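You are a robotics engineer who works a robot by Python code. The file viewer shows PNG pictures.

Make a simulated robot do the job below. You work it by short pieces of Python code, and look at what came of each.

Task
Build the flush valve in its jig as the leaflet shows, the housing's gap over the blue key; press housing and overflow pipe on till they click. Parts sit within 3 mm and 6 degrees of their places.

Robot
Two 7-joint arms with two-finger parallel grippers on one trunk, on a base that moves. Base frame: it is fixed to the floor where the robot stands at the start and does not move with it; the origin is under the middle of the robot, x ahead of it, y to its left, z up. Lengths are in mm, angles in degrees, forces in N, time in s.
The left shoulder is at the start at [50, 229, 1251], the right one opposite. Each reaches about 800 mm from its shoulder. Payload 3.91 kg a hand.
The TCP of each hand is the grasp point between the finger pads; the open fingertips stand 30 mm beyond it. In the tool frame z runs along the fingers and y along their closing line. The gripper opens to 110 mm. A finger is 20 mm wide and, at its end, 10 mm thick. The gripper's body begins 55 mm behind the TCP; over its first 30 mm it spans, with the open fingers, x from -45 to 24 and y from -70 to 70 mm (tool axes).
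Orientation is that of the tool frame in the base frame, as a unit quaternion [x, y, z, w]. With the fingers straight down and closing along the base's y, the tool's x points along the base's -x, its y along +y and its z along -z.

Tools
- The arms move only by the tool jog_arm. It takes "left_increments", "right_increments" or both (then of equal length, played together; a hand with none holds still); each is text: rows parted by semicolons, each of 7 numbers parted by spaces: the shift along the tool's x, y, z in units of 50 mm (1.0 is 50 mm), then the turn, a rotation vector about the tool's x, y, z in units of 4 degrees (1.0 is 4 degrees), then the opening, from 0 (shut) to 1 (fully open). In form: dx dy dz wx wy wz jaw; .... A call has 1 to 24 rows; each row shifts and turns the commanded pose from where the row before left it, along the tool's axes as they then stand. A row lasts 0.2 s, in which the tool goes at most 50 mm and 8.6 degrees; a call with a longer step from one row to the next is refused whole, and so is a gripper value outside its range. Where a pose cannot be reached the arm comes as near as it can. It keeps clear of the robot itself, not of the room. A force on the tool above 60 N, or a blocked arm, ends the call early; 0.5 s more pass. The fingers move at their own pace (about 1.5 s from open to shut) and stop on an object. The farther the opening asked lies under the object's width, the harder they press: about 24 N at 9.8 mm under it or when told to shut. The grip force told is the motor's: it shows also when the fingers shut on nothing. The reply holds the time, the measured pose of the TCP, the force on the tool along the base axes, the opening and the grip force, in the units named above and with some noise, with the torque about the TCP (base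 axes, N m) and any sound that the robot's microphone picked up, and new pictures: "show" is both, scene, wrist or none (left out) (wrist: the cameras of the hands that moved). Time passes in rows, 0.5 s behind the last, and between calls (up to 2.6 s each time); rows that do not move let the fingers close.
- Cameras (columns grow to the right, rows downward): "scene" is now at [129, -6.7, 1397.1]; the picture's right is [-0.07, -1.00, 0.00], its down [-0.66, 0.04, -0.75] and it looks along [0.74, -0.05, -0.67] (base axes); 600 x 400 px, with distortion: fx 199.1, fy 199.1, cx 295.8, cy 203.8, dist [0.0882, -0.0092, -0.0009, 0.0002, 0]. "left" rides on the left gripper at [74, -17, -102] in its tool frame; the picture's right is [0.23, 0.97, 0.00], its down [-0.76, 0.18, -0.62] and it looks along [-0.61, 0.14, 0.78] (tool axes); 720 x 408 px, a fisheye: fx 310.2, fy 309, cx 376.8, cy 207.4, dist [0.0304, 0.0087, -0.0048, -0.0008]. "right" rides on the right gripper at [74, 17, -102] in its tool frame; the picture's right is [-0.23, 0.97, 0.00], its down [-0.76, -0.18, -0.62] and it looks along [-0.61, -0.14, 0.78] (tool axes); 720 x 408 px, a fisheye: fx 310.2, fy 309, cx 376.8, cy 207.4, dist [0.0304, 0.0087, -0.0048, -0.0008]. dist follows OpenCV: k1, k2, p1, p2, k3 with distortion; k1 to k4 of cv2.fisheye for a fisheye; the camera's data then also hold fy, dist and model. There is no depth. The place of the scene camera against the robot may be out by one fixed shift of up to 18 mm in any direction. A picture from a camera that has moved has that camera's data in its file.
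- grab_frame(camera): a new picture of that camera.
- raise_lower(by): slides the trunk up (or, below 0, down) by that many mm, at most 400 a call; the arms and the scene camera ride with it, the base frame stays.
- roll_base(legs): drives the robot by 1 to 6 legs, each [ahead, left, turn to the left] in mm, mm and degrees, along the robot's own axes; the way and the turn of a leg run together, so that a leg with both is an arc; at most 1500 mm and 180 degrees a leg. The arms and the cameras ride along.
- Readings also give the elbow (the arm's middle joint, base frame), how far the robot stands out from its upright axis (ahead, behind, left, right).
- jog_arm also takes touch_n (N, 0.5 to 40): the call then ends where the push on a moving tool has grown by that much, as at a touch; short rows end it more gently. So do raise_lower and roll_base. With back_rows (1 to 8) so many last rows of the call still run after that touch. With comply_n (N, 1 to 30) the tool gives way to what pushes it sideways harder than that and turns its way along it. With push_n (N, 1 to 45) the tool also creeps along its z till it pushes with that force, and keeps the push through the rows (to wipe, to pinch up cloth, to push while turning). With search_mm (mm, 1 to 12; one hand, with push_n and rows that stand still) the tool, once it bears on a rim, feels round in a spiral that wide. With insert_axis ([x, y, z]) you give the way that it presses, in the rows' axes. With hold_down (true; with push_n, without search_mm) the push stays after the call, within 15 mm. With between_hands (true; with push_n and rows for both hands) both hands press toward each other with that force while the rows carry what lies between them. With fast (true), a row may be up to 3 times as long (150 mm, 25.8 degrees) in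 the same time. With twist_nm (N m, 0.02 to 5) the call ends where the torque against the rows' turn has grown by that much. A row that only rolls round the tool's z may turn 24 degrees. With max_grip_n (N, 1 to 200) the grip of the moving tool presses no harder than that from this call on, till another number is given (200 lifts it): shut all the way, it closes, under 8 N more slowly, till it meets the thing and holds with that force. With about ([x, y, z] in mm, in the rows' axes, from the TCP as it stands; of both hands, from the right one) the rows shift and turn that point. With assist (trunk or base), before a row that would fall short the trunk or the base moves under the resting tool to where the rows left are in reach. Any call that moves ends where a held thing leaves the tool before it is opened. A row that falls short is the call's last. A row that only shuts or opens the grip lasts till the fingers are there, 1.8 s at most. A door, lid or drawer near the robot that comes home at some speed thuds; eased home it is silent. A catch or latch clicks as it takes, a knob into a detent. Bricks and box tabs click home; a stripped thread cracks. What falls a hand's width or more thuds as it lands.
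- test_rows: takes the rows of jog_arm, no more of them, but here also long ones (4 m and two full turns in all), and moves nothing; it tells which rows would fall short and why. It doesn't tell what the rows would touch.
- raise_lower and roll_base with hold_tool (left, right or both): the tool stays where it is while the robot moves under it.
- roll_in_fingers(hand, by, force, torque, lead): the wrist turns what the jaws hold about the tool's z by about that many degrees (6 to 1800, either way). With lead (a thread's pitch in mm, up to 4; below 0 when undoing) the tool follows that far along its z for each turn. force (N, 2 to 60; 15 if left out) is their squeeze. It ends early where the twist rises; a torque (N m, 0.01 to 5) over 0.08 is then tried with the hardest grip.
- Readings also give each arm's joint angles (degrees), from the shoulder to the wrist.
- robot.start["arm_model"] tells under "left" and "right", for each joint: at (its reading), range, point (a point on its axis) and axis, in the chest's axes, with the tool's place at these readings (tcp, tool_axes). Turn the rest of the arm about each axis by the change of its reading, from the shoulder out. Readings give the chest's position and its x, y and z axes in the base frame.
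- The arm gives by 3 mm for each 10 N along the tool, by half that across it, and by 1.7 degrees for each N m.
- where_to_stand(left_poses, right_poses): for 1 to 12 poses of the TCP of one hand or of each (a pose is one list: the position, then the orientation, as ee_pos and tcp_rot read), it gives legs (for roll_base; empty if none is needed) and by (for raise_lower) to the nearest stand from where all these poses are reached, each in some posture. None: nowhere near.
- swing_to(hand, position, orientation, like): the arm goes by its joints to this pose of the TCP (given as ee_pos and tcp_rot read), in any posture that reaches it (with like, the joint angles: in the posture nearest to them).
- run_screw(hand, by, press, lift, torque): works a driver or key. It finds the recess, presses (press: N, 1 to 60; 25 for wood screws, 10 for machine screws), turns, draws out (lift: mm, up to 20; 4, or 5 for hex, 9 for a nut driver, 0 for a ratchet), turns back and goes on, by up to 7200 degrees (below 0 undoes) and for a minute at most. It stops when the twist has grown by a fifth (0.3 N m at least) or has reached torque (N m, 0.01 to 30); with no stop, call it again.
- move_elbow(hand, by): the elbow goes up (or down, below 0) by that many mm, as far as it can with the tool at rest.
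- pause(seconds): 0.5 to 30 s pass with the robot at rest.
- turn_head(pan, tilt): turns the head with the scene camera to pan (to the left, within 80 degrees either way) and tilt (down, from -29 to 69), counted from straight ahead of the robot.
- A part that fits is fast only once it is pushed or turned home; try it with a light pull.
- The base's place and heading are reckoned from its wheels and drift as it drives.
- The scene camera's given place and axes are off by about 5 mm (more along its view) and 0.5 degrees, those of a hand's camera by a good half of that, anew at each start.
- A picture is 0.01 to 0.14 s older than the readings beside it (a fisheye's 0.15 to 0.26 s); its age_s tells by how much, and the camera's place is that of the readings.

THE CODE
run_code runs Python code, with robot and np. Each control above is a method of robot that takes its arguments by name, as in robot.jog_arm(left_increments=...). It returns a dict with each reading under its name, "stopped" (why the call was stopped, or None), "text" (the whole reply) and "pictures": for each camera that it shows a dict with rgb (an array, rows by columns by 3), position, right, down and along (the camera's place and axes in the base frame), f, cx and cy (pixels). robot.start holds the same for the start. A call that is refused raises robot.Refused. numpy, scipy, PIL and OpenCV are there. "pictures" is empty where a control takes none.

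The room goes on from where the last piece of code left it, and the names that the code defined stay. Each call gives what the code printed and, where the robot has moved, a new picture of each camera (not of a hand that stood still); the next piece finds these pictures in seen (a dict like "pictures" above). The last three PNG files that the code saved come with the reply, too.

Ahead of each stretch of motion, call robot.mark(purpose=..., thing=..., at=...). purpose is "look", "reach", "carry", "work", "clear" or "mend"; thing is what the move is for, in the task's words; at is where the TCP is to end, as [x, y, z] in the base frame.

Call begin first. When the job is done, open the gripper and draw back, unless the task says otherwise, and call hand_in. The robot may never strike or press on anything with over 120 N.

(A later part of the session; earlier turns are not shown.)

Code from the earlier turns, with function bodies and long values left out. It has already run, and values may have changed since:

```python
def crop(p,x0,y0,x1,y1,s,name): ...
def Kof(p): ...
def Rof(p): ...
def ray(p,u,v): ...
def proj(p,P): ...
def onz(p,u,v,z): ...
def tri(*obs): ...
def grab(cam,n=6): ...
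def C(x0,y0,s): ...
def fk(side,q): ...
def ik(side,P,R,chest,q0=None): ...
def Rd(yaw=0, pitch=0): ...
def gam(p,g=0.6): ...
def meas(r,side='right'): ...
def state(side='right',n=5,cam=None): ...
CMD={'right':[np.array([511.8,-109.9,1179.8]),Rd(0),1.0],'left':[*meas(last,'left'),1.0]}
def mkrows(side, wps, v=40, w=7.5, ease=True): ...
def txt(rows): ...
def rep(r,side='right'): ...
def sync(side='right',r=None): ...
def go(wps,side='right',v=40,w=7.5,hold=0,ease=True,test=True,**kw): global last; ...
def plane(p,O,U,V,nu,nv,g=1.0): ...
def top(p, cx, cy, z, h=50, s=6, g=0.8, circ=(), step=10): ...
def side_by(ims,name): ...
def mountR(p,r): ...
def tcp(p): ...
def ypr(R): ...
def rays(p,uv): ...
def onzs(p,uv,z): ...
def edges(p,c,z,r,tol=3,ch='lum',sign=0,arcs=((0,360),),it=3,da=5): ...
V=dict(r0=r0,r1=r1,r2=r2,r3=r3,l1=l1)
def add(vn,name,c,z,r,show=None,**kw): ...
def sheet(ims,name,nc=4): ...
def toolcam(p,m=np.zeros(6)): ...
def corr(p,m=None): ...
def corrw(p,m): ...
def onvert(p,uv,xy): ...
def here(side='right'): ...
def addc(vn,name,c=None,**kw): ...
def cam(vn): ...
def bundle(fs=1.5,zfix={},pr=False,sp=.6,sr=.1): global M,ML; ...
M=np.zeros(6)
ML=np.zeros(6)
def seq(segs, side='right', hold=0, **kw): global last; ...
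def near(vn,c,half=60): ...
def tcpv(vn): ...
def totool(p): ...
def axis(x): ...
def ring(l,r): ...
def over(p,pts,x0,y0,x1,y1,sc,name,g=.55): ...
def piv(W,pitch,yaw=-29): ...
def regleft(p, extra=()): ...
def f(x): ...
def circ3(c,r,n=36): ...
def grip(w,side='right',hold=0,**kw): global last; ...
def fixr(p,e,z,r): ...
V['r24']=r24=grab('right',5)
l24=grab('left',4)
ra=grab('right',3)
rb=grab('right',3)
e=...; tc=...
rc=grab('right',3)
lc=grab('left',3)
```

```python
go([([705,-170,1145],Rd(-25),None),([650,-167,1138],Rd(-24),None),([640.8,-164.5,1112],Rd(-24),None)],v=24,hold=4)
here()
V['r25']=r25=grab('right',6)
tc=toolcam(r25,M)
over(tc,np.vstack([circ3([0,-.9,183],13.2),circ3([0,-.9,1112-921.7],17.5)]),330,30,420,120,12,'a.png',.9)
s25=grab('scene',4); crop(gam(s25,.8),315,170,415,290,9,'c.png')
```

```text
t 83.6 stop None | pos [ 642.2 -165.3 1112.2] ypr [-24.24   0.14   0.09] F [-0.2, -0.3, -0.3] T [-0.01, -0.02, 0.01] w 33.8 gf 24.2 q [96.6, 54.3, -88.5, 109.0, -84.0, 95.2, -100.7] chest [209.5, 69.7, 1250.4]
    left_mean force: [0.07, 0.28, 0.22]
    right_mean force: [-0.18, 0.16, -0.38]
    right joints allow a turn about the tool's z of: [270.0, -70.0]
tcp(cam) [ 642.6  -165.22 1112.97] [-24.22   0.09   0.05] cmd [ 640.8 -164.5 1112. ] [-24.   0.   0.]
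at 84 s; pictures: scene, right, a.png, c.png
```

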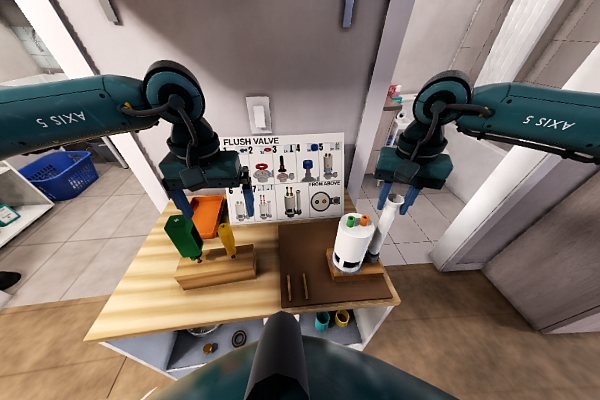

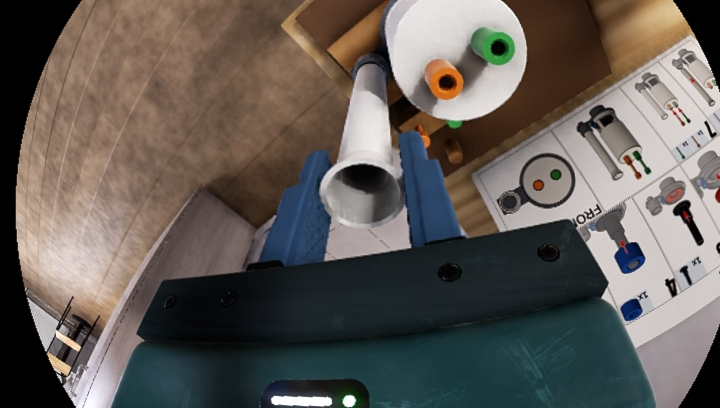

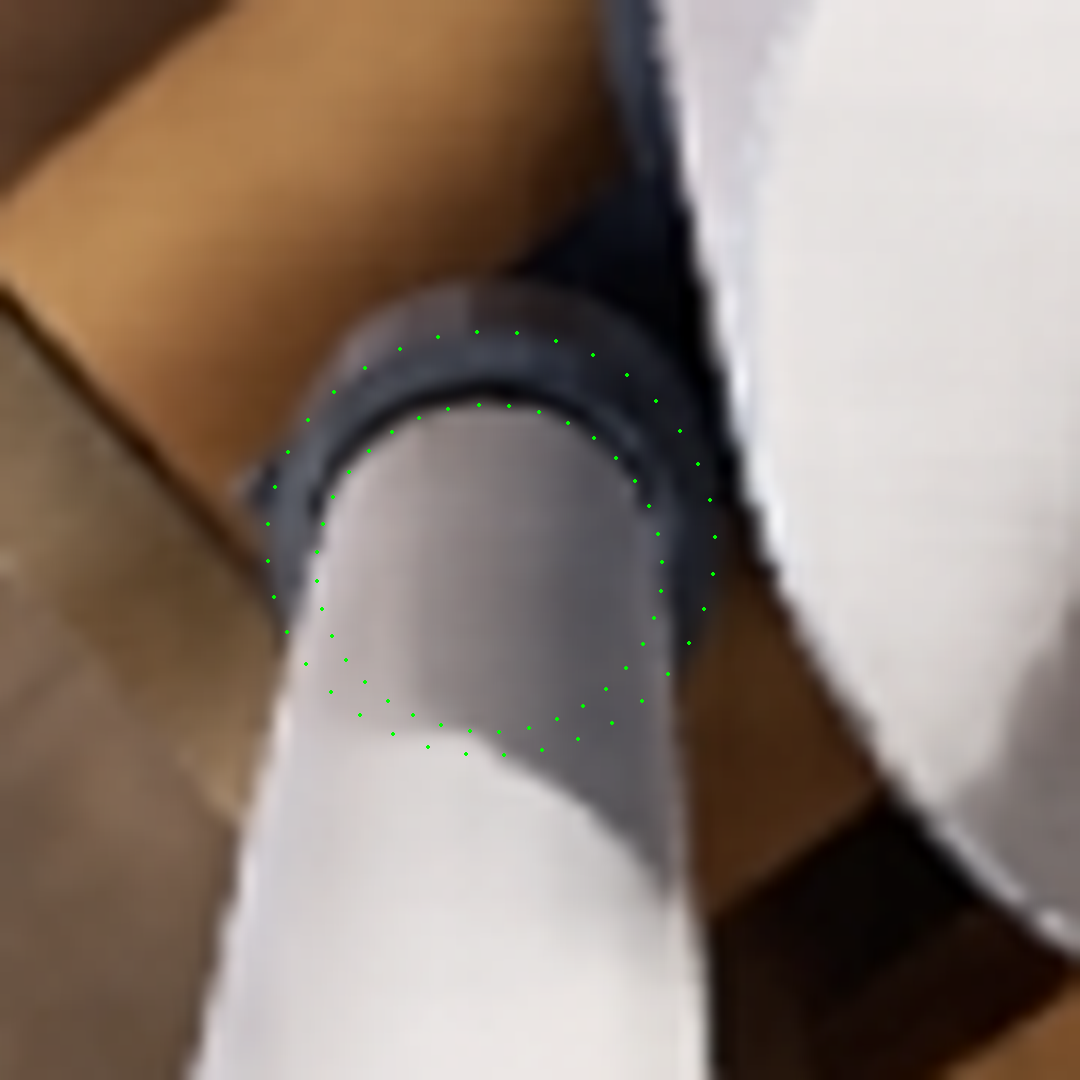

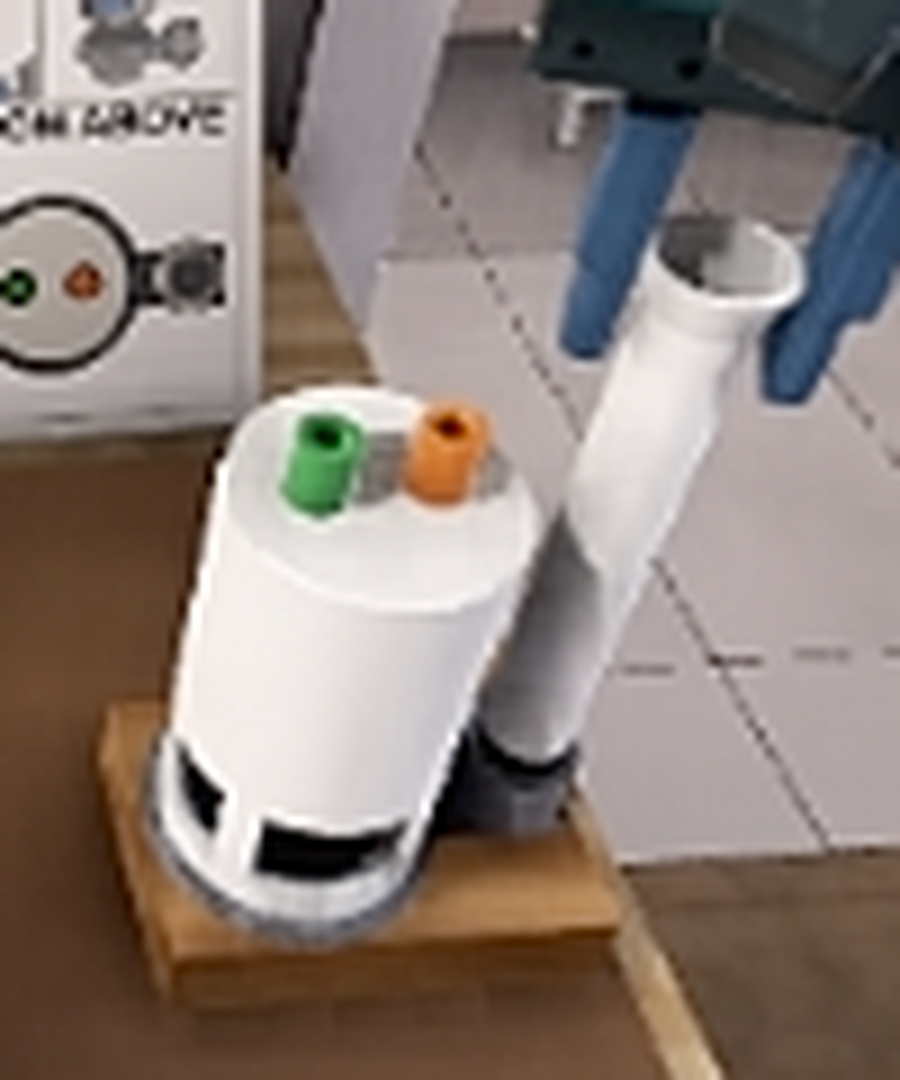

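```python
z=1112.5-921.7
e=edges(tc,[0,-.9],z,13.6,sign=1,tol=1,arcs=((-70,50),),it=1); print('socket',e['c'],e['r'],fixr(tc,e,z,13.4))
seq([([640.6,-164.6,1100],None,None,2),([640.6,-164.6,1087],None,None,2.7),([640.6,-164.6,1074],None,None,1.3)],touch_n=6)
here()
rc=grab('right',4)
over(toolcam(rc,M),np.vstack([circ3([0,-.9,183],13.2),circ3([0,-.5,0],17.5)]),290,20,520,240,4.5,'a.png',.8)
```

```text
socket [-0.338 -1.524] 14.25500352178248 [ 0.649 -1.709]
t 88.4 stop stopped in row 21 (right hand): the force on the tool changed by as much as was asked; the commanded pose now lies on the row's line, as far along as the tool got | pos [ 641.  -164.7 1079.8] ypr [-24.24   0.22  -0.05] F [-0.5, -1.1, 0.4] T [-0.02, 0.01, -0.05] w 33.8 gf 24.4 q [93.0, 54.5, -90.0, 109.9, -87.5, 91.8, -100.3] chest [209.4, 69.6, 1250.4]
    right joints allow a turn about the tool's z of: [270.0, -70.0]
    heard: snap
    stopped in row 21 (right hand): the force on the tool changed by as much as was asked; the commanded pose now lies on the row's line, as far along as the tool got
tcp(cam) [ 641.34 -163.48 1080.29] [-24.27   0.11  -0.09] cmd [ 640.6 -164.6 1074. ] [-24.   0.   0.]
at 88 s; pictures: scene, right, a.png
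```

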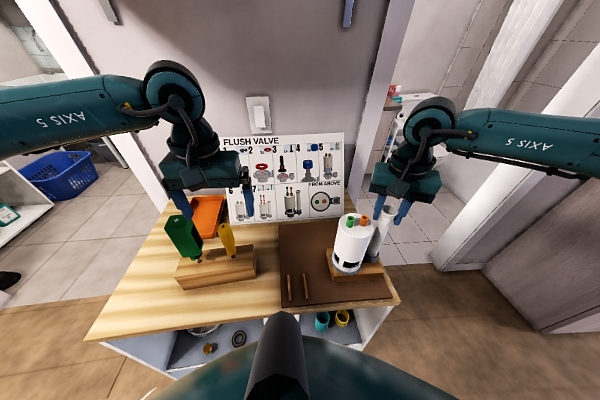

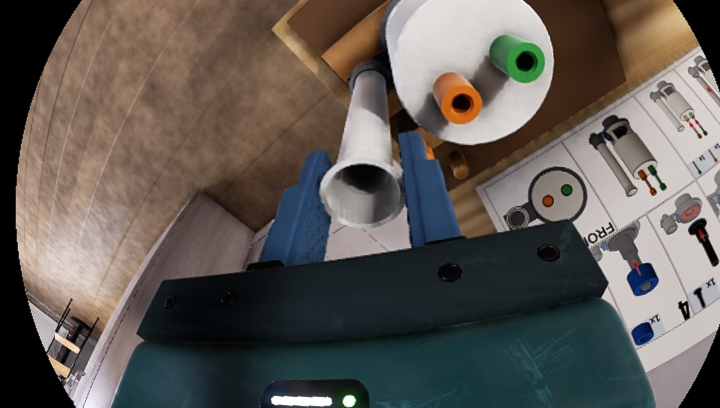

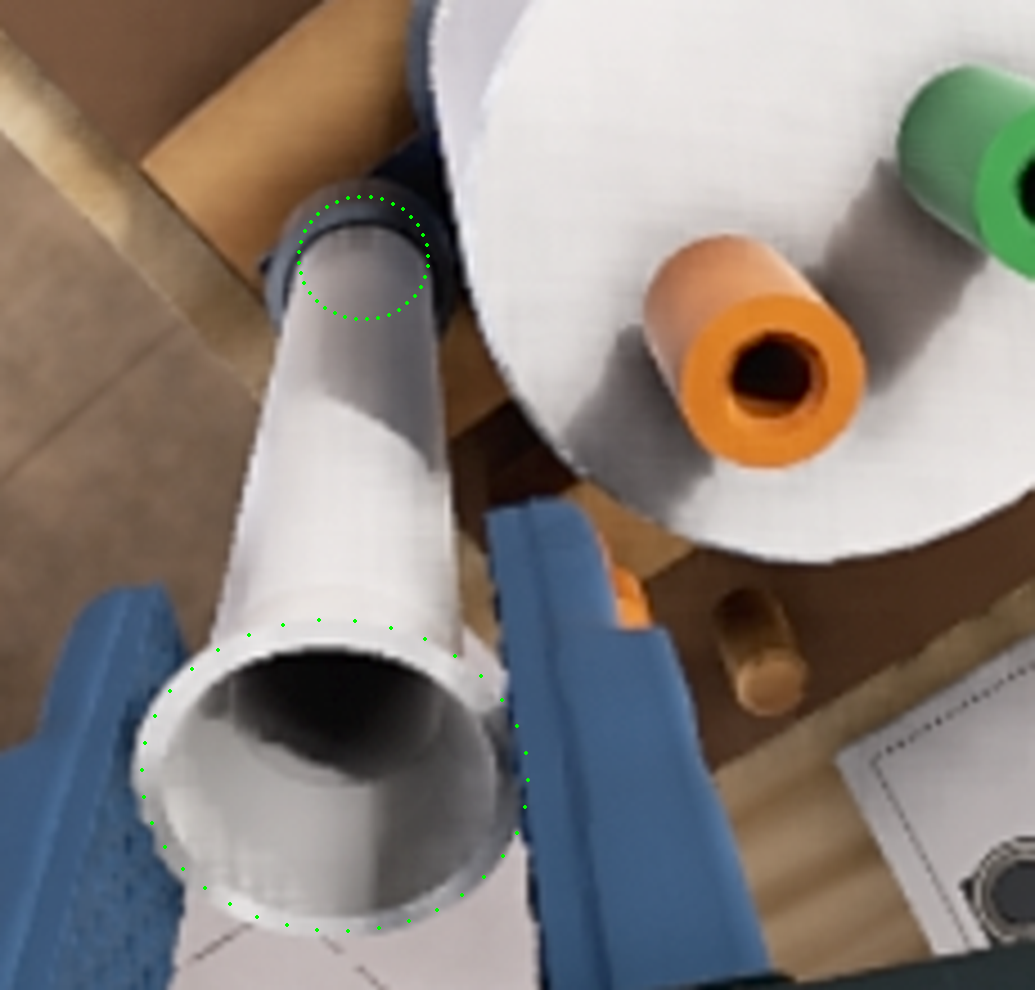

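```python
CMD['right'][0]=np.array([640.6,-164.6,1079.9])
robot.mark(purpose="work",thing="overflow pipe",at=[641,-165,1080])
seq([([640.6,-164.6,1075.3],None,None,1.6)],hold=3)
seq([([640.6,-164.6,1082.2],None,None,2.4)],hold=4)
```

```text
t 89.6 stop None | pos [ 640.9 -165.1 1079.7] ypr [-24.24  -0.11   0.02] F [1.8, -2.0, 8.7] T [-0.09, 0.06, -0.05] w 33.8 gf 24.1 q [92.9, 54.6, -89.9, 109.9, -87.6, 91.6, -100.3] chest [209.1, 69.8, 1250.5]
    left_mean force: [-0.1, -0.08, 0.02]
    right_mean force: [1.97, -1.85, 8.54]
    right joints allow a turn about the tool's z of: [270.0, -70.0]
t 91.1 stop None | pos [ 641.2 -163.2 1081.4] ypr [-24.01   0.09  -0.14] F [0.3, -0.2, -2.0] T [-0.1, 0.03, 0.0] w 33.8 gf 24.1 q [93.0, 54.4, -89.9, 109.8, -87.4, 92.0, -100.3] chest [209.6, 69.6, 1250.4]
    left_mean force: [-0.27, -0.06, -0.13]
    right_mean force: [0.16, 0.14, -1.95]
    right joints allow a turn about the tool's z of: [270.0, -70.0]
at 91 s; pictures: scene
```

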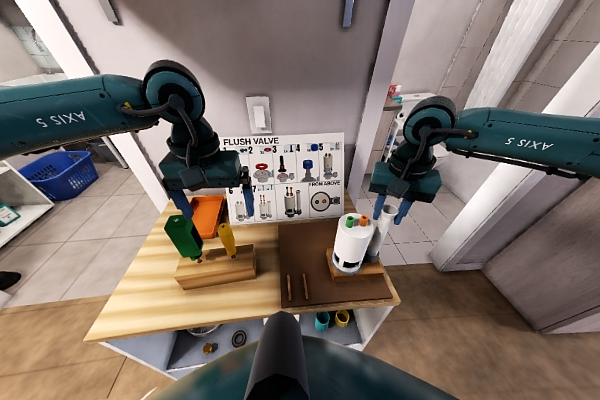

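```python
seq([([640.6,-164.6,1078.8],None,None,2)],hold=1)
robot.mark(purpose="clear",thing="overflow pipe",at=[641,-165,1130])
grip(48,hold=2)
V['r26']=r26=grab('right',5); here()
tc=toolcam(r26,M)
for uv in ((163,280),(570,219)): print(onz(tc,*uv,-55))
def onx(p,uv,x): d=ray(p,*uv); return p['position']+d*(x-p['position'][0])/d[0]
for uv in ((137,333),(608,284),(115,400),(655,400)): print(onx(tc,uv,22))
def box(lo,hi,n=9): return np.array(np.meshgrid(*[np.linspace(a,b,n) for a,b in zip(lo,hi)])).reshape(3,-1).T
camb=box([-16,-16,-30],[16,16,2])@Rof(tc).T+tc['position']
HAND=dict(body=box([-45,-66,-105],[26,66,-55],14),cam=camb,brk=box([30,5,-135],[75,30,-105]),wrist=np.vstack([circ3([0,0,-z],45) for z in (105,130,160,190)]))
CYL=[(639,-97.7,39.5,1043),(640.7,-164.5,13.2,1068),(640.7,-164.5,17.7,1081),(639.4,-113.5,8.5,1065),(638.5,-82,8.5,1065)]
def clear(P,R):
    o={}
    for k,pts_ in HAND.items():
        W=pts_@R.T+P
        o[k]=round(min(np.min(np.hypot(np.maximum(np.hypot(W[:,0]-x,W[:,1]-y)-r_,0),np.maximum(W[:,2]-z,0))) for x,y,r_,z in CYL))
    return o
for pt in (0,-10,-15,-20):
    for yaw in (-30,-40,-50,-60):
        R=Rd(yaw,pt); print(pt,yaw,[list(clear(np.array(g)-R@[0,0,23],R).values()) for g in ([724,-124,926],[725,-164,925])])
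p=cam('r26')
for z in (1063,1064,1065):
    eo=edges(p,[640,-113],z,8.3,ch='orange',sign=-1,tol=2.5,arcs=((-75,85),)); eg=edges(p,[639,-81],z,8.3,ch='green',sign=-1,tol=2.5,arcs=((-50,115),)); print(z,eo['c'],eo['r'],eg['c'],eg['r'],np.linalg.norm(eo['c']-eg['c']))
```

```text
t 91.8 stop None | pos [ 641.8 -164.5 1080.4] ypr [-24.24  -0.02  -0.11] F [0.6, -0.5, 2.8] T [0.0, 0.04, 0.01] w 33.8 gf 23.6 q [92.8, 54.5, -89.8, 109.7, -87.5, 91.8, -100.5] chest [209.3, 69.5, 1250.5]
    right joints allow a turn about the tool's z of: [270.0, -70.0]
t 92.8 stop None | pos [ 641.6 -164.5 1079.1] ypr [-23.65   0.02   0.11] F [0.2, 0.9, -0.3] T [0.01, -0.01, -0.02] w 48.6 gf 0.0 q [92.6, 54.6, -89.9, 109.8, -87.7, 91.6, -101.0] chest [209.4, 69.7, 1250.4]
    left_mean force: [0.16, -0.13, 0.01]
    right_mean force: [0.29, -0.46, 0.7]
    right joints allow a turn about the tool's z of: [270.0, -70.0]
tcp(cam) [ 642.57 -164.94 1077.89] [-23.75   0.06   0.11] cmd [ 640.6 -164.6 1078.8] [-24.   0.   0.]
[ 22.778 -54.699 -55.   ]
[ 22.349  54.678 -55.   ]
[ 22.    -55.793 -73.086]
[ 22.     54.624 -73.548]
[ 22.    -53.358 -92.635]
[ 22.     53.264 -97.002]
0 -30 [[10, 0, 11, 12], [29, 0, 10, 22]]
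0 -40 [[4, 2, 11, 12], [21, 0, 10, 22]]
0 -50 [[6, 15, 18, 12], [10, 0, 10, 22]]
0 -60 [[0, 27, 28, 12], [0, 12, 17, 22]]
-10 -30 [[24, 9, 22, 32], [43, 9, 27, 42]]
-10 -40 [[14, 11, 24, 31], [35, 10, 28, 40]]
-10 -50 [[8, 20, 29, 29], [24, 14, 30, 38]]
-10 -60 [[9, 30, 35, 27], [13, 23, 35, 35]]
-15 -30 [[30, 15, 30, 43], [50, 19, 38, 53]]
-15 -40 [[20, 18, 32, 41], [42, 21, 39, 50]]
-15 -50 [[12, 25, 36, 39], [31, 25, 41, 47]]
-15 -60 [[9, 33, 40, 36], [20, 31, 45, 43]]
-20 -30 [[37, 22, 39, 53], [57, 31, 49, 64]]
-20 -40 [[26, 26, 41, 52], [49, 33, 51, 61]]
-20 -50 [[17, 31, 43, 49], [38, 36, 53, 57]]
-20 -60 [[10, 38, 47, 43], [27, 41, 55, 51]]
1063 [ 639.437 -113.715] 8.522525215308303 [638.407 -81.859] 8.380153450293777 31.87261105827226
1064 [ 638.97  -113.747] 8.4424821461796 [637.936 -82.157] 8.319508863063533 31.607121212314965
1065 [ 638.503 -113.777] 8.37273122459963 [637.494 -82.466] 8.245240844881828 31.32710723390518
at 93 s; pictures: scene, right
```

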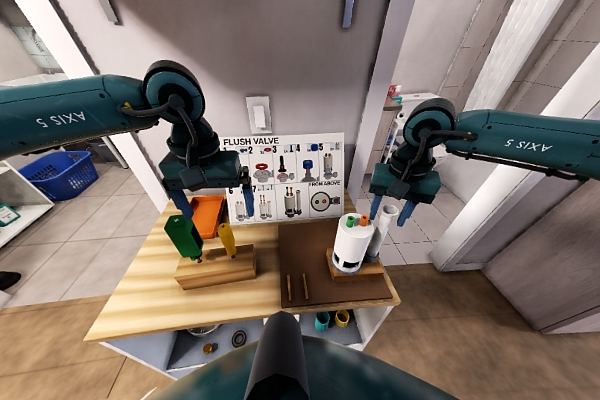

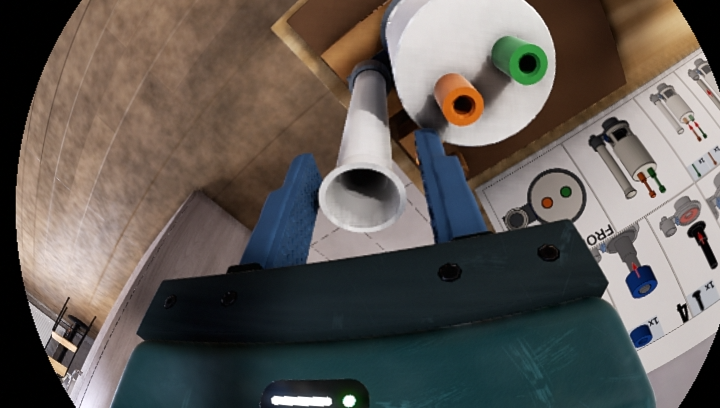

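```python
RR=Rd(-52,-12); G=np.array([0,-.6,21.])
def at(W,R=None,g=None): 
    R=RR if R is None else R; return np.array(W,float)-R@(G if g is None else g)
print([clear(at([725,-164.2,z]),RR) for z in (925,960,1000,1040)])
robot.mark(purpose="reach",thing="orange rod",at=at([725,-164.2,925]).round().tolist())
go([([640.6,-164.6,1118],None,48),([675,-167,1135],Rd(-36,-5),40),(at([722,-164.2,1085]),Rd(-50,-11),32),(at([725,-164.2,1040]),RR,30),(at([725,-164.2,948]),RR,30)],v=38,hold=4)
here()
V['r27']=r27=grab('right',6); l27=grab('left',4)
p=cam('r27')
over(p,np.vstack([circ3([725,-164.2,930.5],7),circ3([724,-124,932.4],7),circ3([725,-164.2,895.4],3,12),circ3([724,-124,895.4],3,12)]),300,50,480,210,6.5,'a.png',.8)
```

```text
[{'body': 24, 'cam': 19, 'brk': 34, 'wrist': 41}, {'body': 24, 'cam': 46, 'brk': 57, 'wrist': 42}, {'body': 24, 'cam': 74, 'brk': 79, 'wrist': 64}, {'body': 46, 'cam': 103, 'brk': 110, 'wrist': 98}]
t 95.7 stop None | pos [ 730.7 -166.6  967.9] ypr [-52.    12.11  -0.03] F [0.5, -0.2, 0.8] T [0.03, -0.01, 0.01] w 31.6 gf 0.0 q [80.7, 41.7, -92.3, 75.9, -82.6, 80.9, -95.2] chest [207.3, 70.1, 1247.6]
    left_mean force: [-0.3, 0.2, 0.2]
    right_mean force: [0.22, -0.13, -0.15]
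    right joints allow a turn about the tool's z of: [270.0, -70.0]
tcp(cam) [ 729.95 -165.9   968.52] [-52.17  12.02   0.01] cmd [ 728.16 -167.27  968.54] [-52.  12.   0.]
at 96 s; pictures: scene, right, a.png
```

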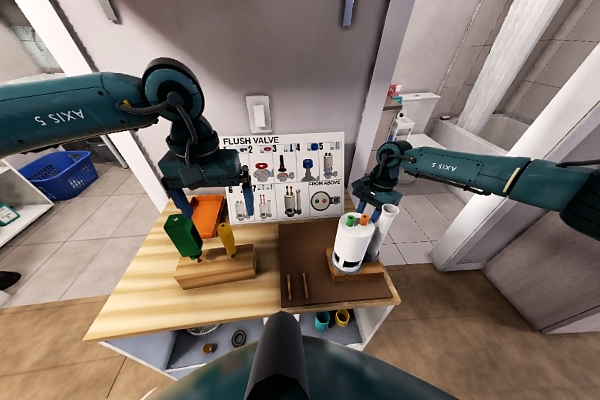

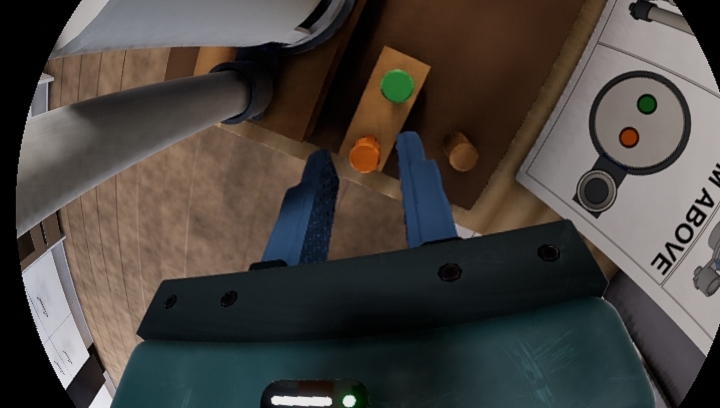

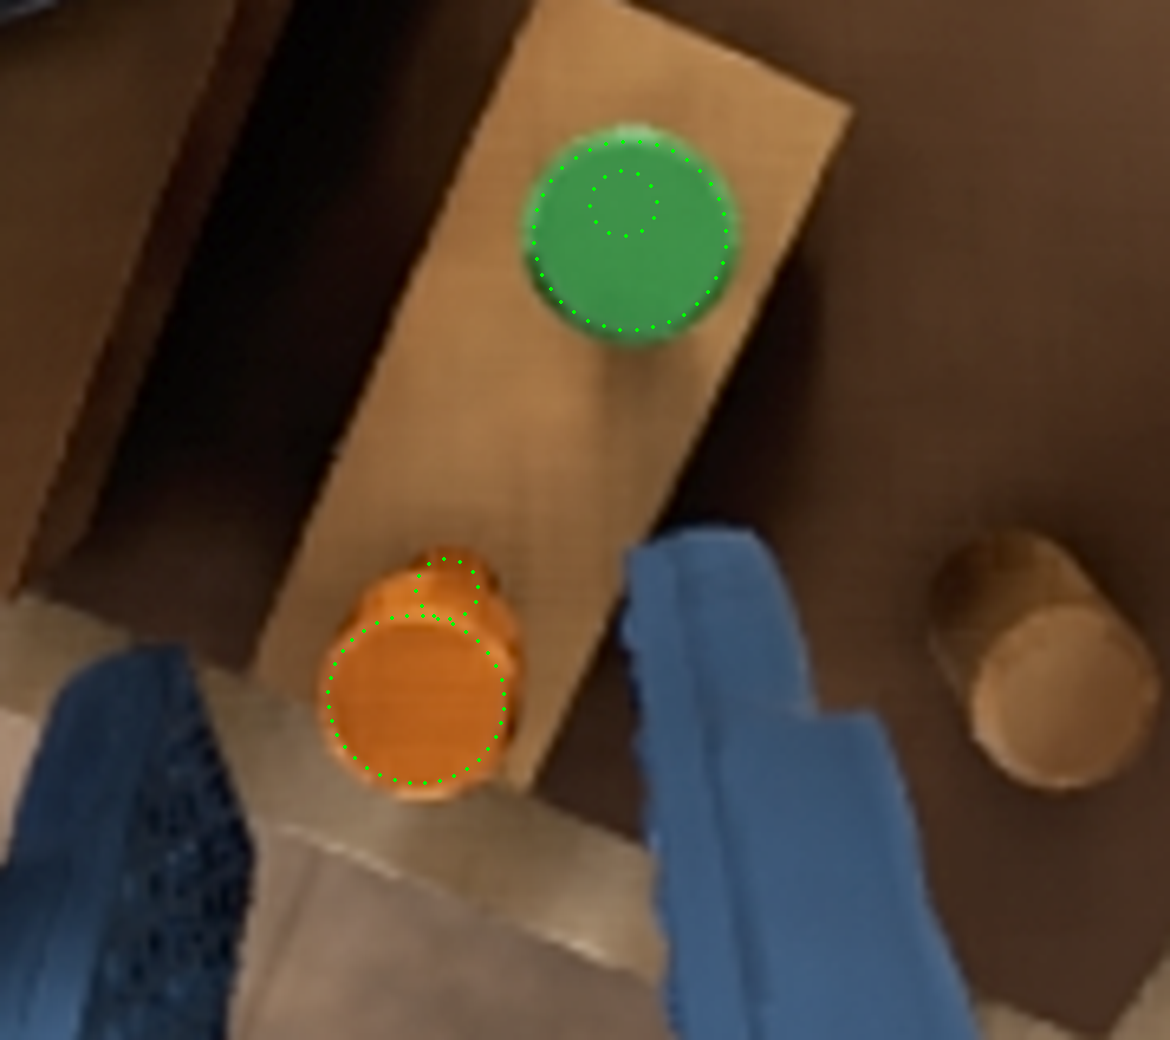

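```python
CMD['right'][0]=np.array([729.9,-166.2,968.4])
go([(at([725.1,-164.2,925.5]),RR,27)],v=10,hold=3)
here()
grip(0,hold=3)
ra=grab('right',4)
robot.mark(purpose="carry",thing="orange rod",at=at([639.4,-113.5,1105]).round().tolist())
go([(at([725.1,-164.2,985]),RR,None)],v=14,hold=4)
here()
rb=grab('right',5); lb=grab('left',5)
def held(p,P=None,R=None):
    # the hand camera in level axes, origin at the nominal grip point
    R=CMD['right'][1] if R is None else R; t=toolcam(p,M); q=dict(p); q['position']=R@(t['position']-G); q['right'],q['down'],q['along']=(R@Rof(t)).T; return q
mod=np.vstack([circ3([0,0,5],7.8),circ3([0,0,-60],3,12)])
side_by([over(held(p),mod,330,110,410,200,7,None,.8) for p in (ra,rb)],'a.png')
crop(gam(lb,.8),30,80,150,190,8,'b.png')
```

```text
t 97.2 stop None | pos [ 727.1 -167.9  944.9] ypr [-52.    12.11  -0.03] F [-0.4, 0.0, -0.8] T [-0.02, -0.01, -0.01] w 28.6 gf 0.0 q [78.4, 41.5, -92.8, 75.4, -83.6, 78.6, -95.7] chest [207.3, 70.1, 1247.6]
    left_mean force: [-0.43, -0.13, 0.54]
    right_mean force: [-0.05, 0.26, -0.27]
    right joints allow a turn about the tool's z of: [270.0, -70.0]
tcp(cam) [ 726.83 -167.05  945.8 ] [-52.05  12.01   0.13] cmd [ 728.26 -167.27  946.04] [-52.  12.   0.]
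t 98.6 stop None | pos [ 727.1 -168.   945. ] ypr [-52.    12.11  -0.03] F [0.2, -0.3, 0.2] T [0.01, -0.01, -0.01] w 14.7 gf 24.2 q [78.4, 41.5, -92.8, 75.4, -83.6, 78.6, -95.7] chest [207.2, 70.1, 1247.6]
    left_mean force: [-0.07, 0.08, 0.09]
    right_mean force: [-0.13, 0.04, 0.11]
    right joints allow a turn about the tool's z of: [270.0, -70.0]
t 100.7 stop None | pos [ 726.2 -167.3 1004.4] ypr [-52.    12.11  -0.03] F [-0.5, -0.6, 0.0] T [0.0, -0.02, 0.0] w 14.7 gf 23.7 q [83.7, 43.3, -90.5, 78.6, -81.5, 84.9, -93.6] chest [207.2, 70.0, 1247.6]
    left_mean force: [-0.26, 0.07, -0.07]
    right_mean force: [-0.16, 0.08, 0.23]
    right joints allow a turn about the tool's z of: [270.0, -70.0]
tcp(cam) [ 727.61 -169.15 1004.39] [-51.97  12.03   0.08] cmd [ 728.26 -167.27 1005.54] [-52.  12.   0.]
at 101 s; pictures: scene, right, a.png, b.png
```

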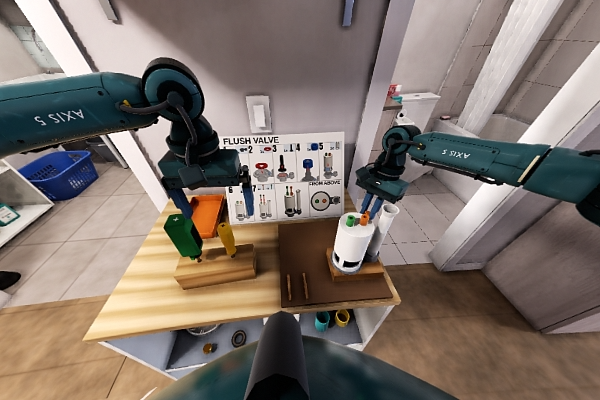

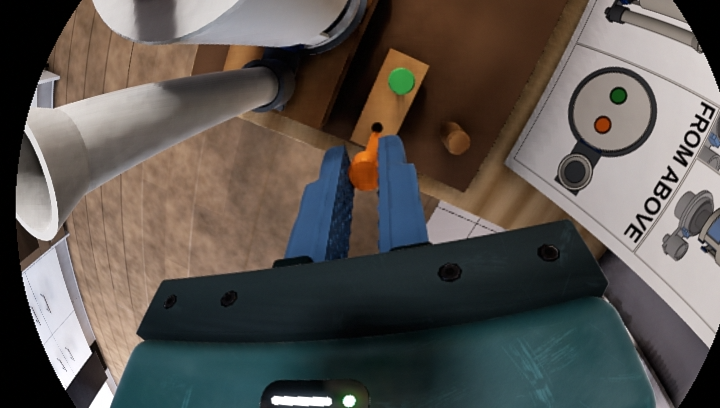

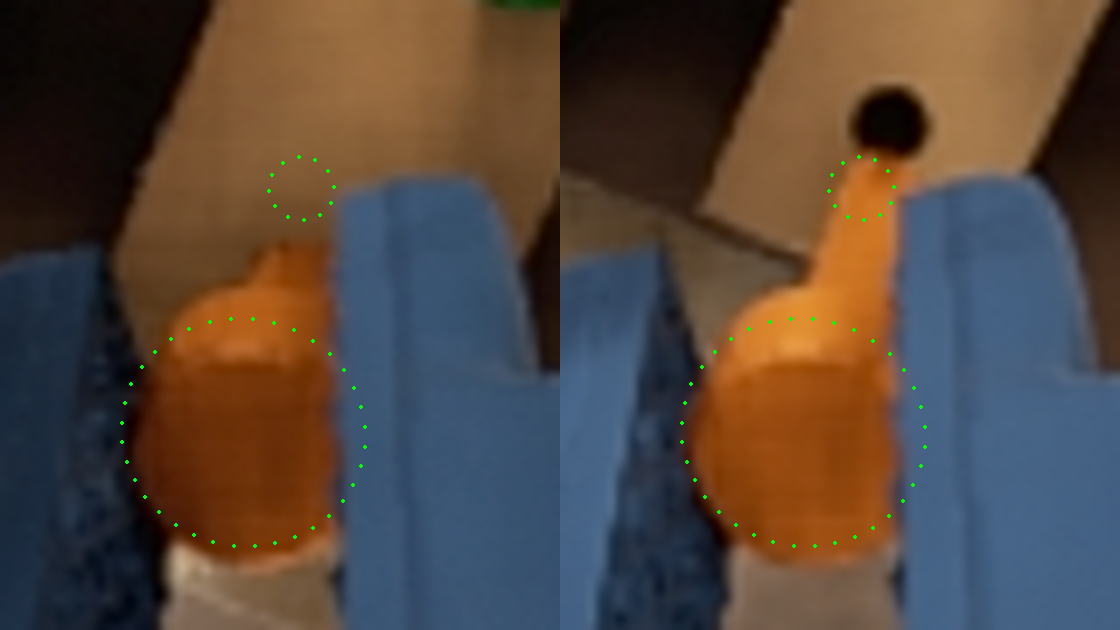

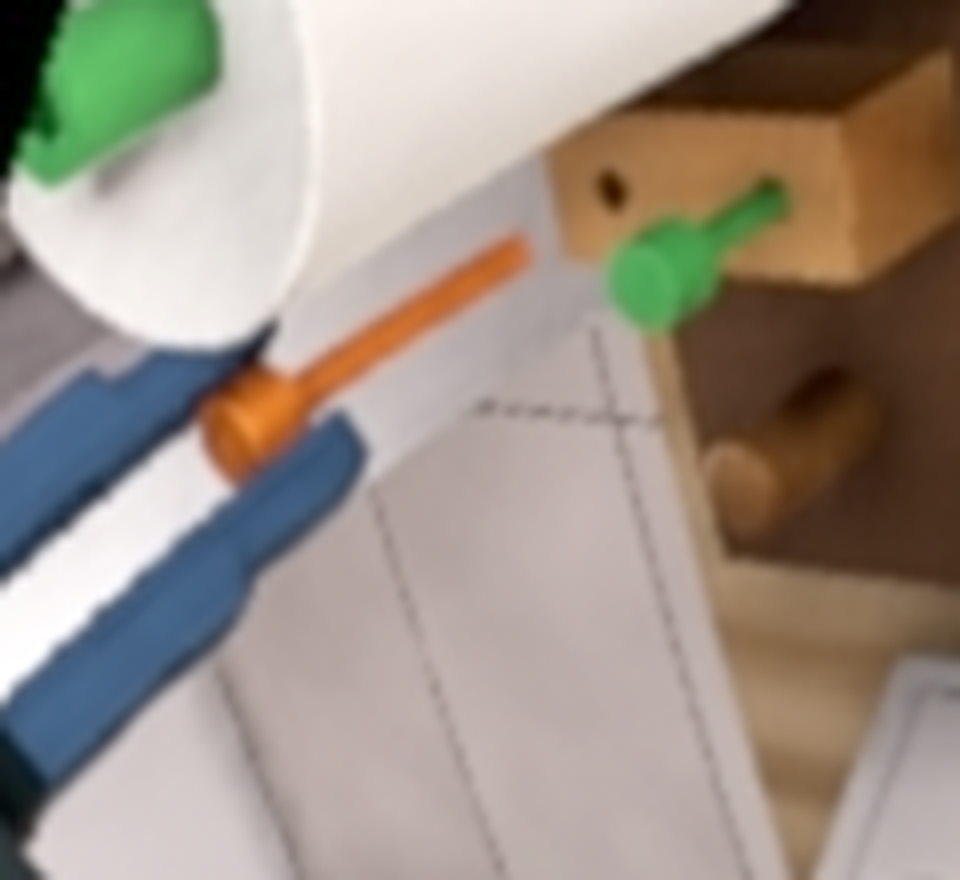

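```python
ch=C(330,110,7); cl8=C(30,80,8)
h=held(rb); pl=corrw(lb,ML)
# the block's hole ties both cameras together
hole_h=onz(h,*ch(330,123),895.4-984.3); hole_l=onz(pl,*cl8(612,190),895.4); print(hole_h,hole_l)
pl['position']=pl['position']-hole_l+hole_h
tip,e1=tri((h,*ch(318,186)),(pl,*cl8(519,249))); head,e2=tri((h,*ch(246,460)),(pl,*cl8(228,443))); print(tip,e1,head,e2)
```

```text
[  1.197   0.529 -88.9  ] [ 722.252 -163.651  895.4  ]
[  1.4  -0.1 -64. ] [0.1 0.1] [ 0.6 -0.9  6.8] [0.2 0.2]
at 101 s; pictures: none, as the robot has not moved
```

```python
go([(at([724,-162,1090]),RR,None),(at([700,-145,1150]),RR,None),(at([650,-120,1153]),RR,None),(at([637.8,-113.1,1136]),RR,None)],v=32,hold=4)
here()
rb=grab('right',6); h=held(rb)
zs=1064.5-1135.5
eg=edges(h,[0,31],zs,8.3,ch='green',sign=-1,tol=3,arcs=((-10,150),)); print('green',eg['c'],eg['r'])
over(h,np.vstack([circ3([tip[0],tip[1],zs],8.3),circ3([tip[0],tip[1],zs],5.2,18),circ3(tip,3,12)]),335,65,435,195,9,'a.png',.9)
```

```text
t 103.4 stop None | pos [ 640.7 -116.9 1158.3] ypr [-52.    12.11  -0.03] F [-0.6, -0.1, 0.6] T [0.02, 0.01, 0.01] w 14.7 gf 23.7 q [99.3, 48.1, -84.9, 101.5, -69.9, 96.7, -71.7] chest [207.4, 70.1, 1249.4]
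    left_mean force: [0.05, 0.24, 0.22]
    right_mean force: [0.18, -0.01, -0.07]
    right joints allow a turn about the tool's z of: [250.0, -100.0]
tcp(cam) [ 640.85 -116.3  1157.91] [-51.97  12.03   0.03] cmd [ 640.96 -116.17 1156.54] [-52.  12.   0.]
green [-0.442 32.281] 8.227614082300416
at 103 s; pictures: scene, right, a.png
```

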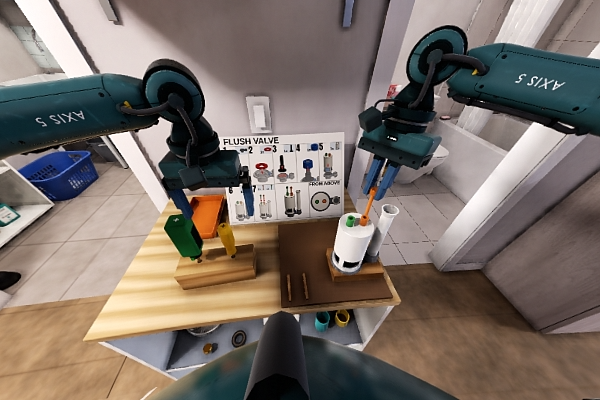

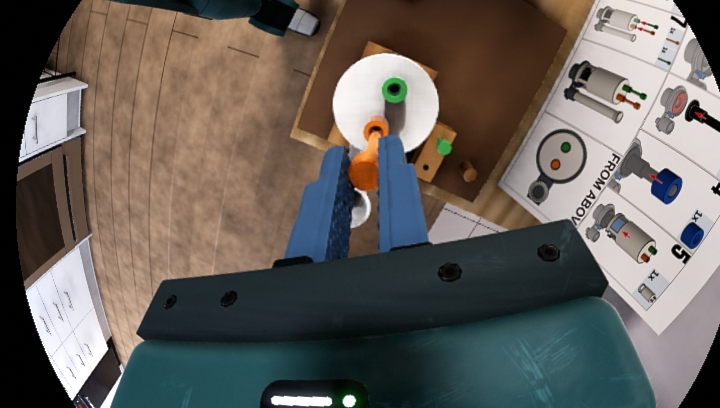

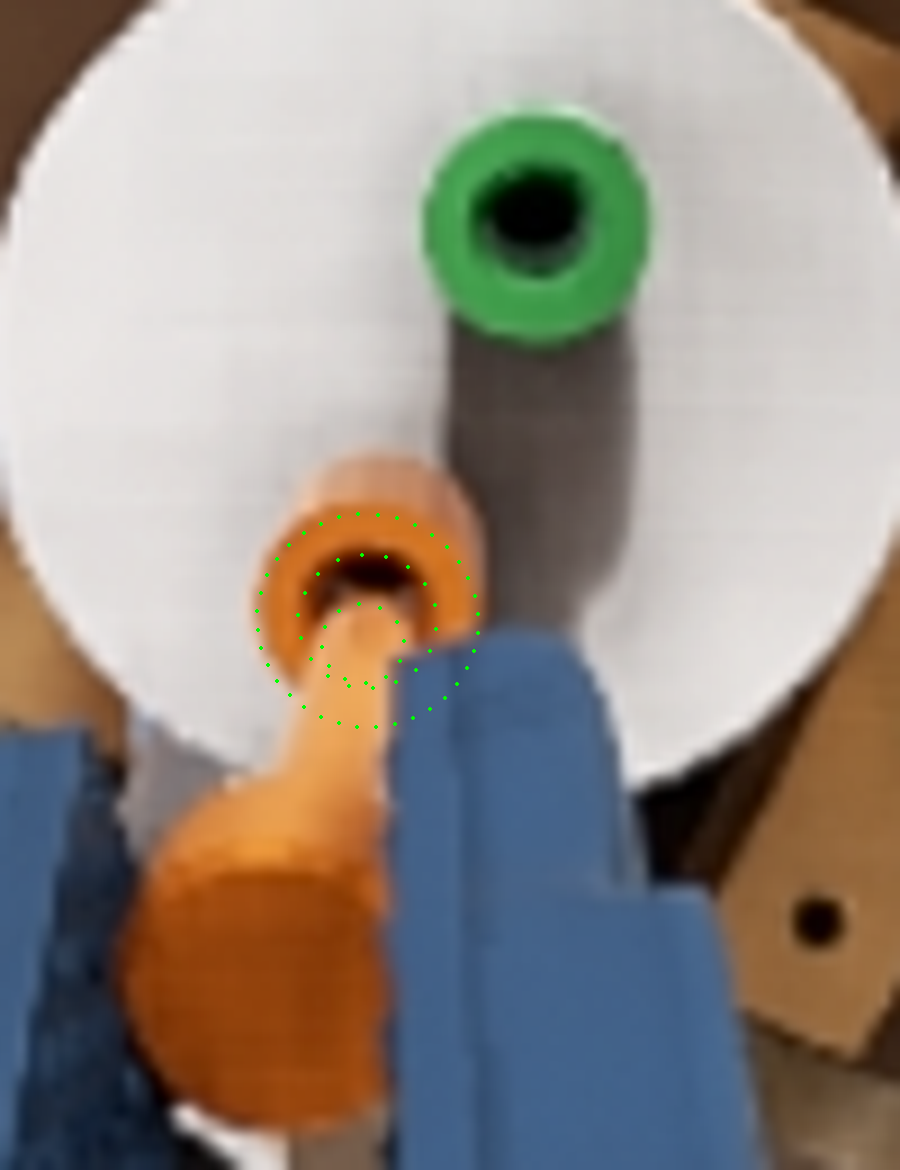

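```python
seq([(at([637.4,-112.7,1122]),None,None,2.8),(at([637.4,-112.7,1112]),None,None,3.4),(at([637.4,-112.7,1099]),None,None,1.1)],touch_n=3)
P,R=here(); print('grip',P+R@G,'tip z',(P+R@G)[2]+tip[2])
rb=grab('right',5); h=held(rb)
over(h,np.vstack([circ3(head,7.6)]),335,65,435,195,7,'a.png',.9)
s28=grab('scene',4); crop(gam(s28,.8),315,160,415,290,8,'c.png')
```

```text
t 107.2 stop stopped in row 16 (right hand): the force on the tool changed by as much as was asked; the commanded pose now lies on the row's line, as far along as the tool got | pos [ 640.4 -116.1 1126.6] ypr [-52.    12.11  -0.03] F [0.0, -0.2, 1.2] T [-0.01, 0.0, 0.03] w 14.7 gf 24.1 q [96.0, 48.8, -86.1, 103.2, -72.7, 93.6, -72.0] chest [207.4, 70.2, 1249.4]
    right joints allow a turn about the tool's z of: [250.0, -100.0]
    stopped in row 16 (right hand): the force on the tool changed by as much as was asked; the commanded pose now lies on the row's line, as far along as the tool got
tcp(cam) [ 639.07 -116.01 1128.41] [-52.01  12.12   0.08] cmd [ 640.56 -115.77 1119.54] [-52.  12.   0.]
grip [ 635.906 -112.886 1107.88 ] tip z 1043.8796008652735
at 107 s; pictures: scene, right, a.png, c.png
```

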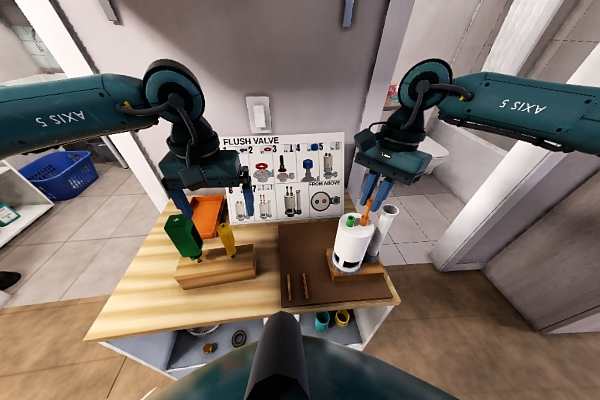

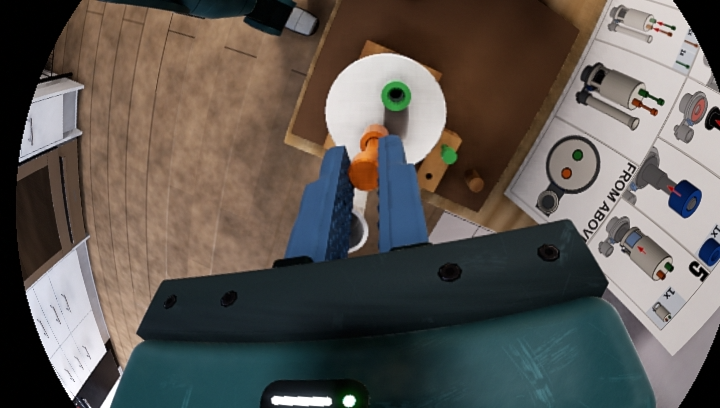

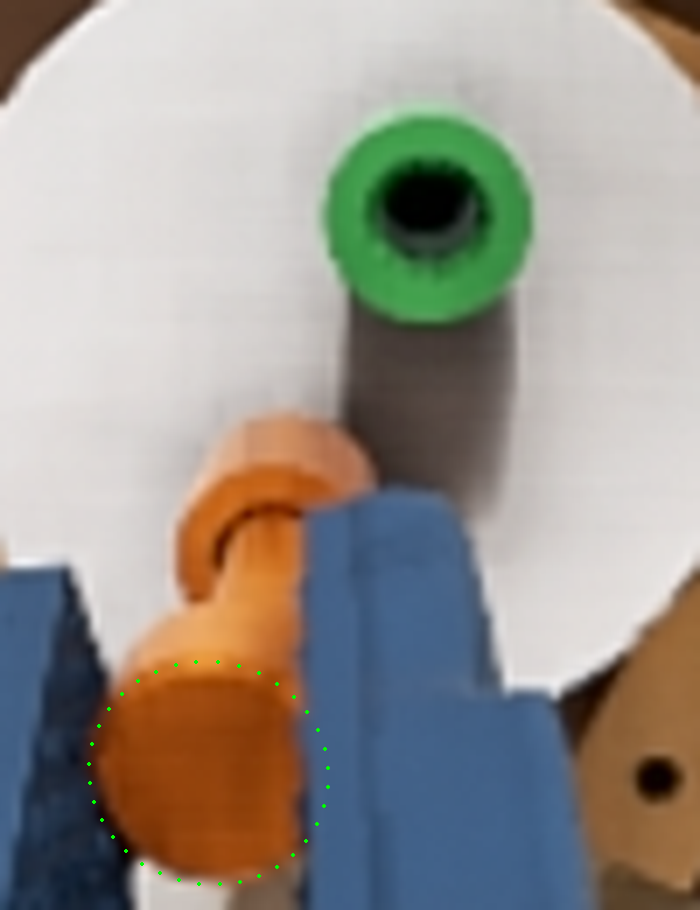

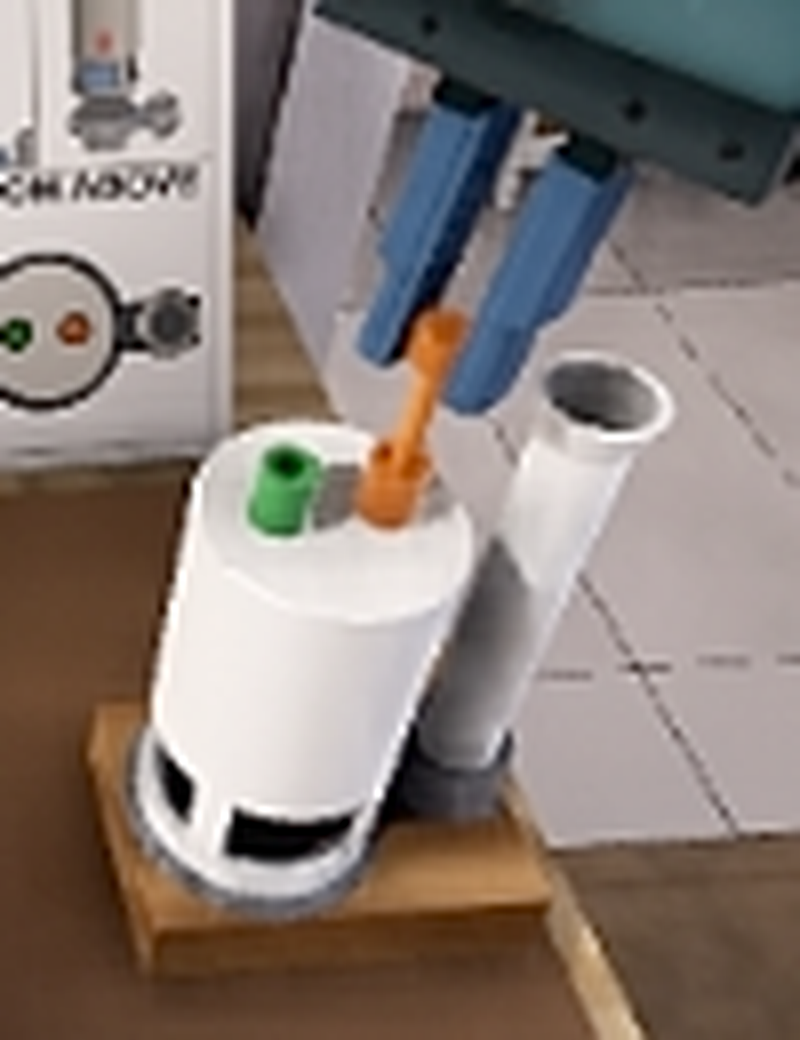

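```python
CMD['right'][0][2]=1127.0
CYL.append((639,-113,8,1115))
robot.mark(purpose="clear",thing="orange rod",at=[640,-116,1160])
grip(30)
RG=Rd(-48,-12)
print([clear(at([724,-124,z],RG),RG) for z in (926,960,1000,1040,1080)])
robot.mark(purpose="reach",thing="green rod",at=at([724,-124,926],RG).round().tolist())
go([(at([637.6,-112.7,1140]),RR,30),(at([690,-119,1150]),Rd(-50,-12),30),(at([724.5,-124,1095],RG),RG,30),(at([724.6,-123.8,949],RG),RG,30)],v=38,hold=4)
P,R=here()
V['r29']=r29=grab('right',6); h=held(r29)
e=edges(h,[0,0],931.5-948.6,7.7,ch='green',sign=-1,tol=3,arcs=((170,380),)); print(e['c'],e['r'])
over(h,np.vstack([circ3([0,0,931.5-948.6],7.7),circ3([0,0,895.4-948.6],3,12)]),300,50,480,210,5.5,'a.png',.8)
```

```text
t 107.7 stop None | pos [ 640.4 -116.1 1126.6] ypr [-52.    12.11  -0.03] F [0.7, -0.9, -0.4] T [-0.04, -0.03, 0.01] w 29.6 gf 0.1 q [96.0, 48.8, -86.1, 103.2, -72.7, 93.6, -72.0] chest [207.4, 70.2, 1249.4]
    left_mean force: [-0.19, -0.12, -0.35]
    right_mean force: [-0.08, 0.17, 0.24]
    right joints allow a turn about the tool's z of: [250.0, -100.0]
[{'body': 11, 'cam': 19, 'brk': 29, 'wrist': 33}, {'body': 11, 'cam': 46, 'brk': 56, 'wrist': 42}, {'body': 11, 'cam': 58, 'brk': 61, 'wrist': 57}, {'body': 40, 'cam': 76, 'brk': 85, 'wrist': 79}, {'body': 65, 'cam': 107, 'brk': 118, 'wrist': 111}]
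t 110.5 stop None | pos [ 726.3 -126.3  968.9] ypr [-48.08  12.08   0.02] F [1.3, -0.1, -0.6] T [0.0, 0.04, 0.0] w 29.6 gf 0.1 q [80.3, 37.6, -92.0, 77.0, -83.5, 81.1, -93.7] chest [207.5, 70.2, 1249.7]
    left_mean force: [-0.21, 0.35, 0.06]
    right_mean force: [0.08, 0.24, -0.06]
    right joints allow a turn about the tool's z of: [270.0, -70.0]
tcp(cam) [ 724.92 -126.15  970.22] [-48.13  12.1    0.12] cmd [ 727.97 -126.64  969.54] [-48.  12.   0.]
[ 1.593 -0.782] 7.859544107062028
at 111 s; pictures: scene, right, a.png
```

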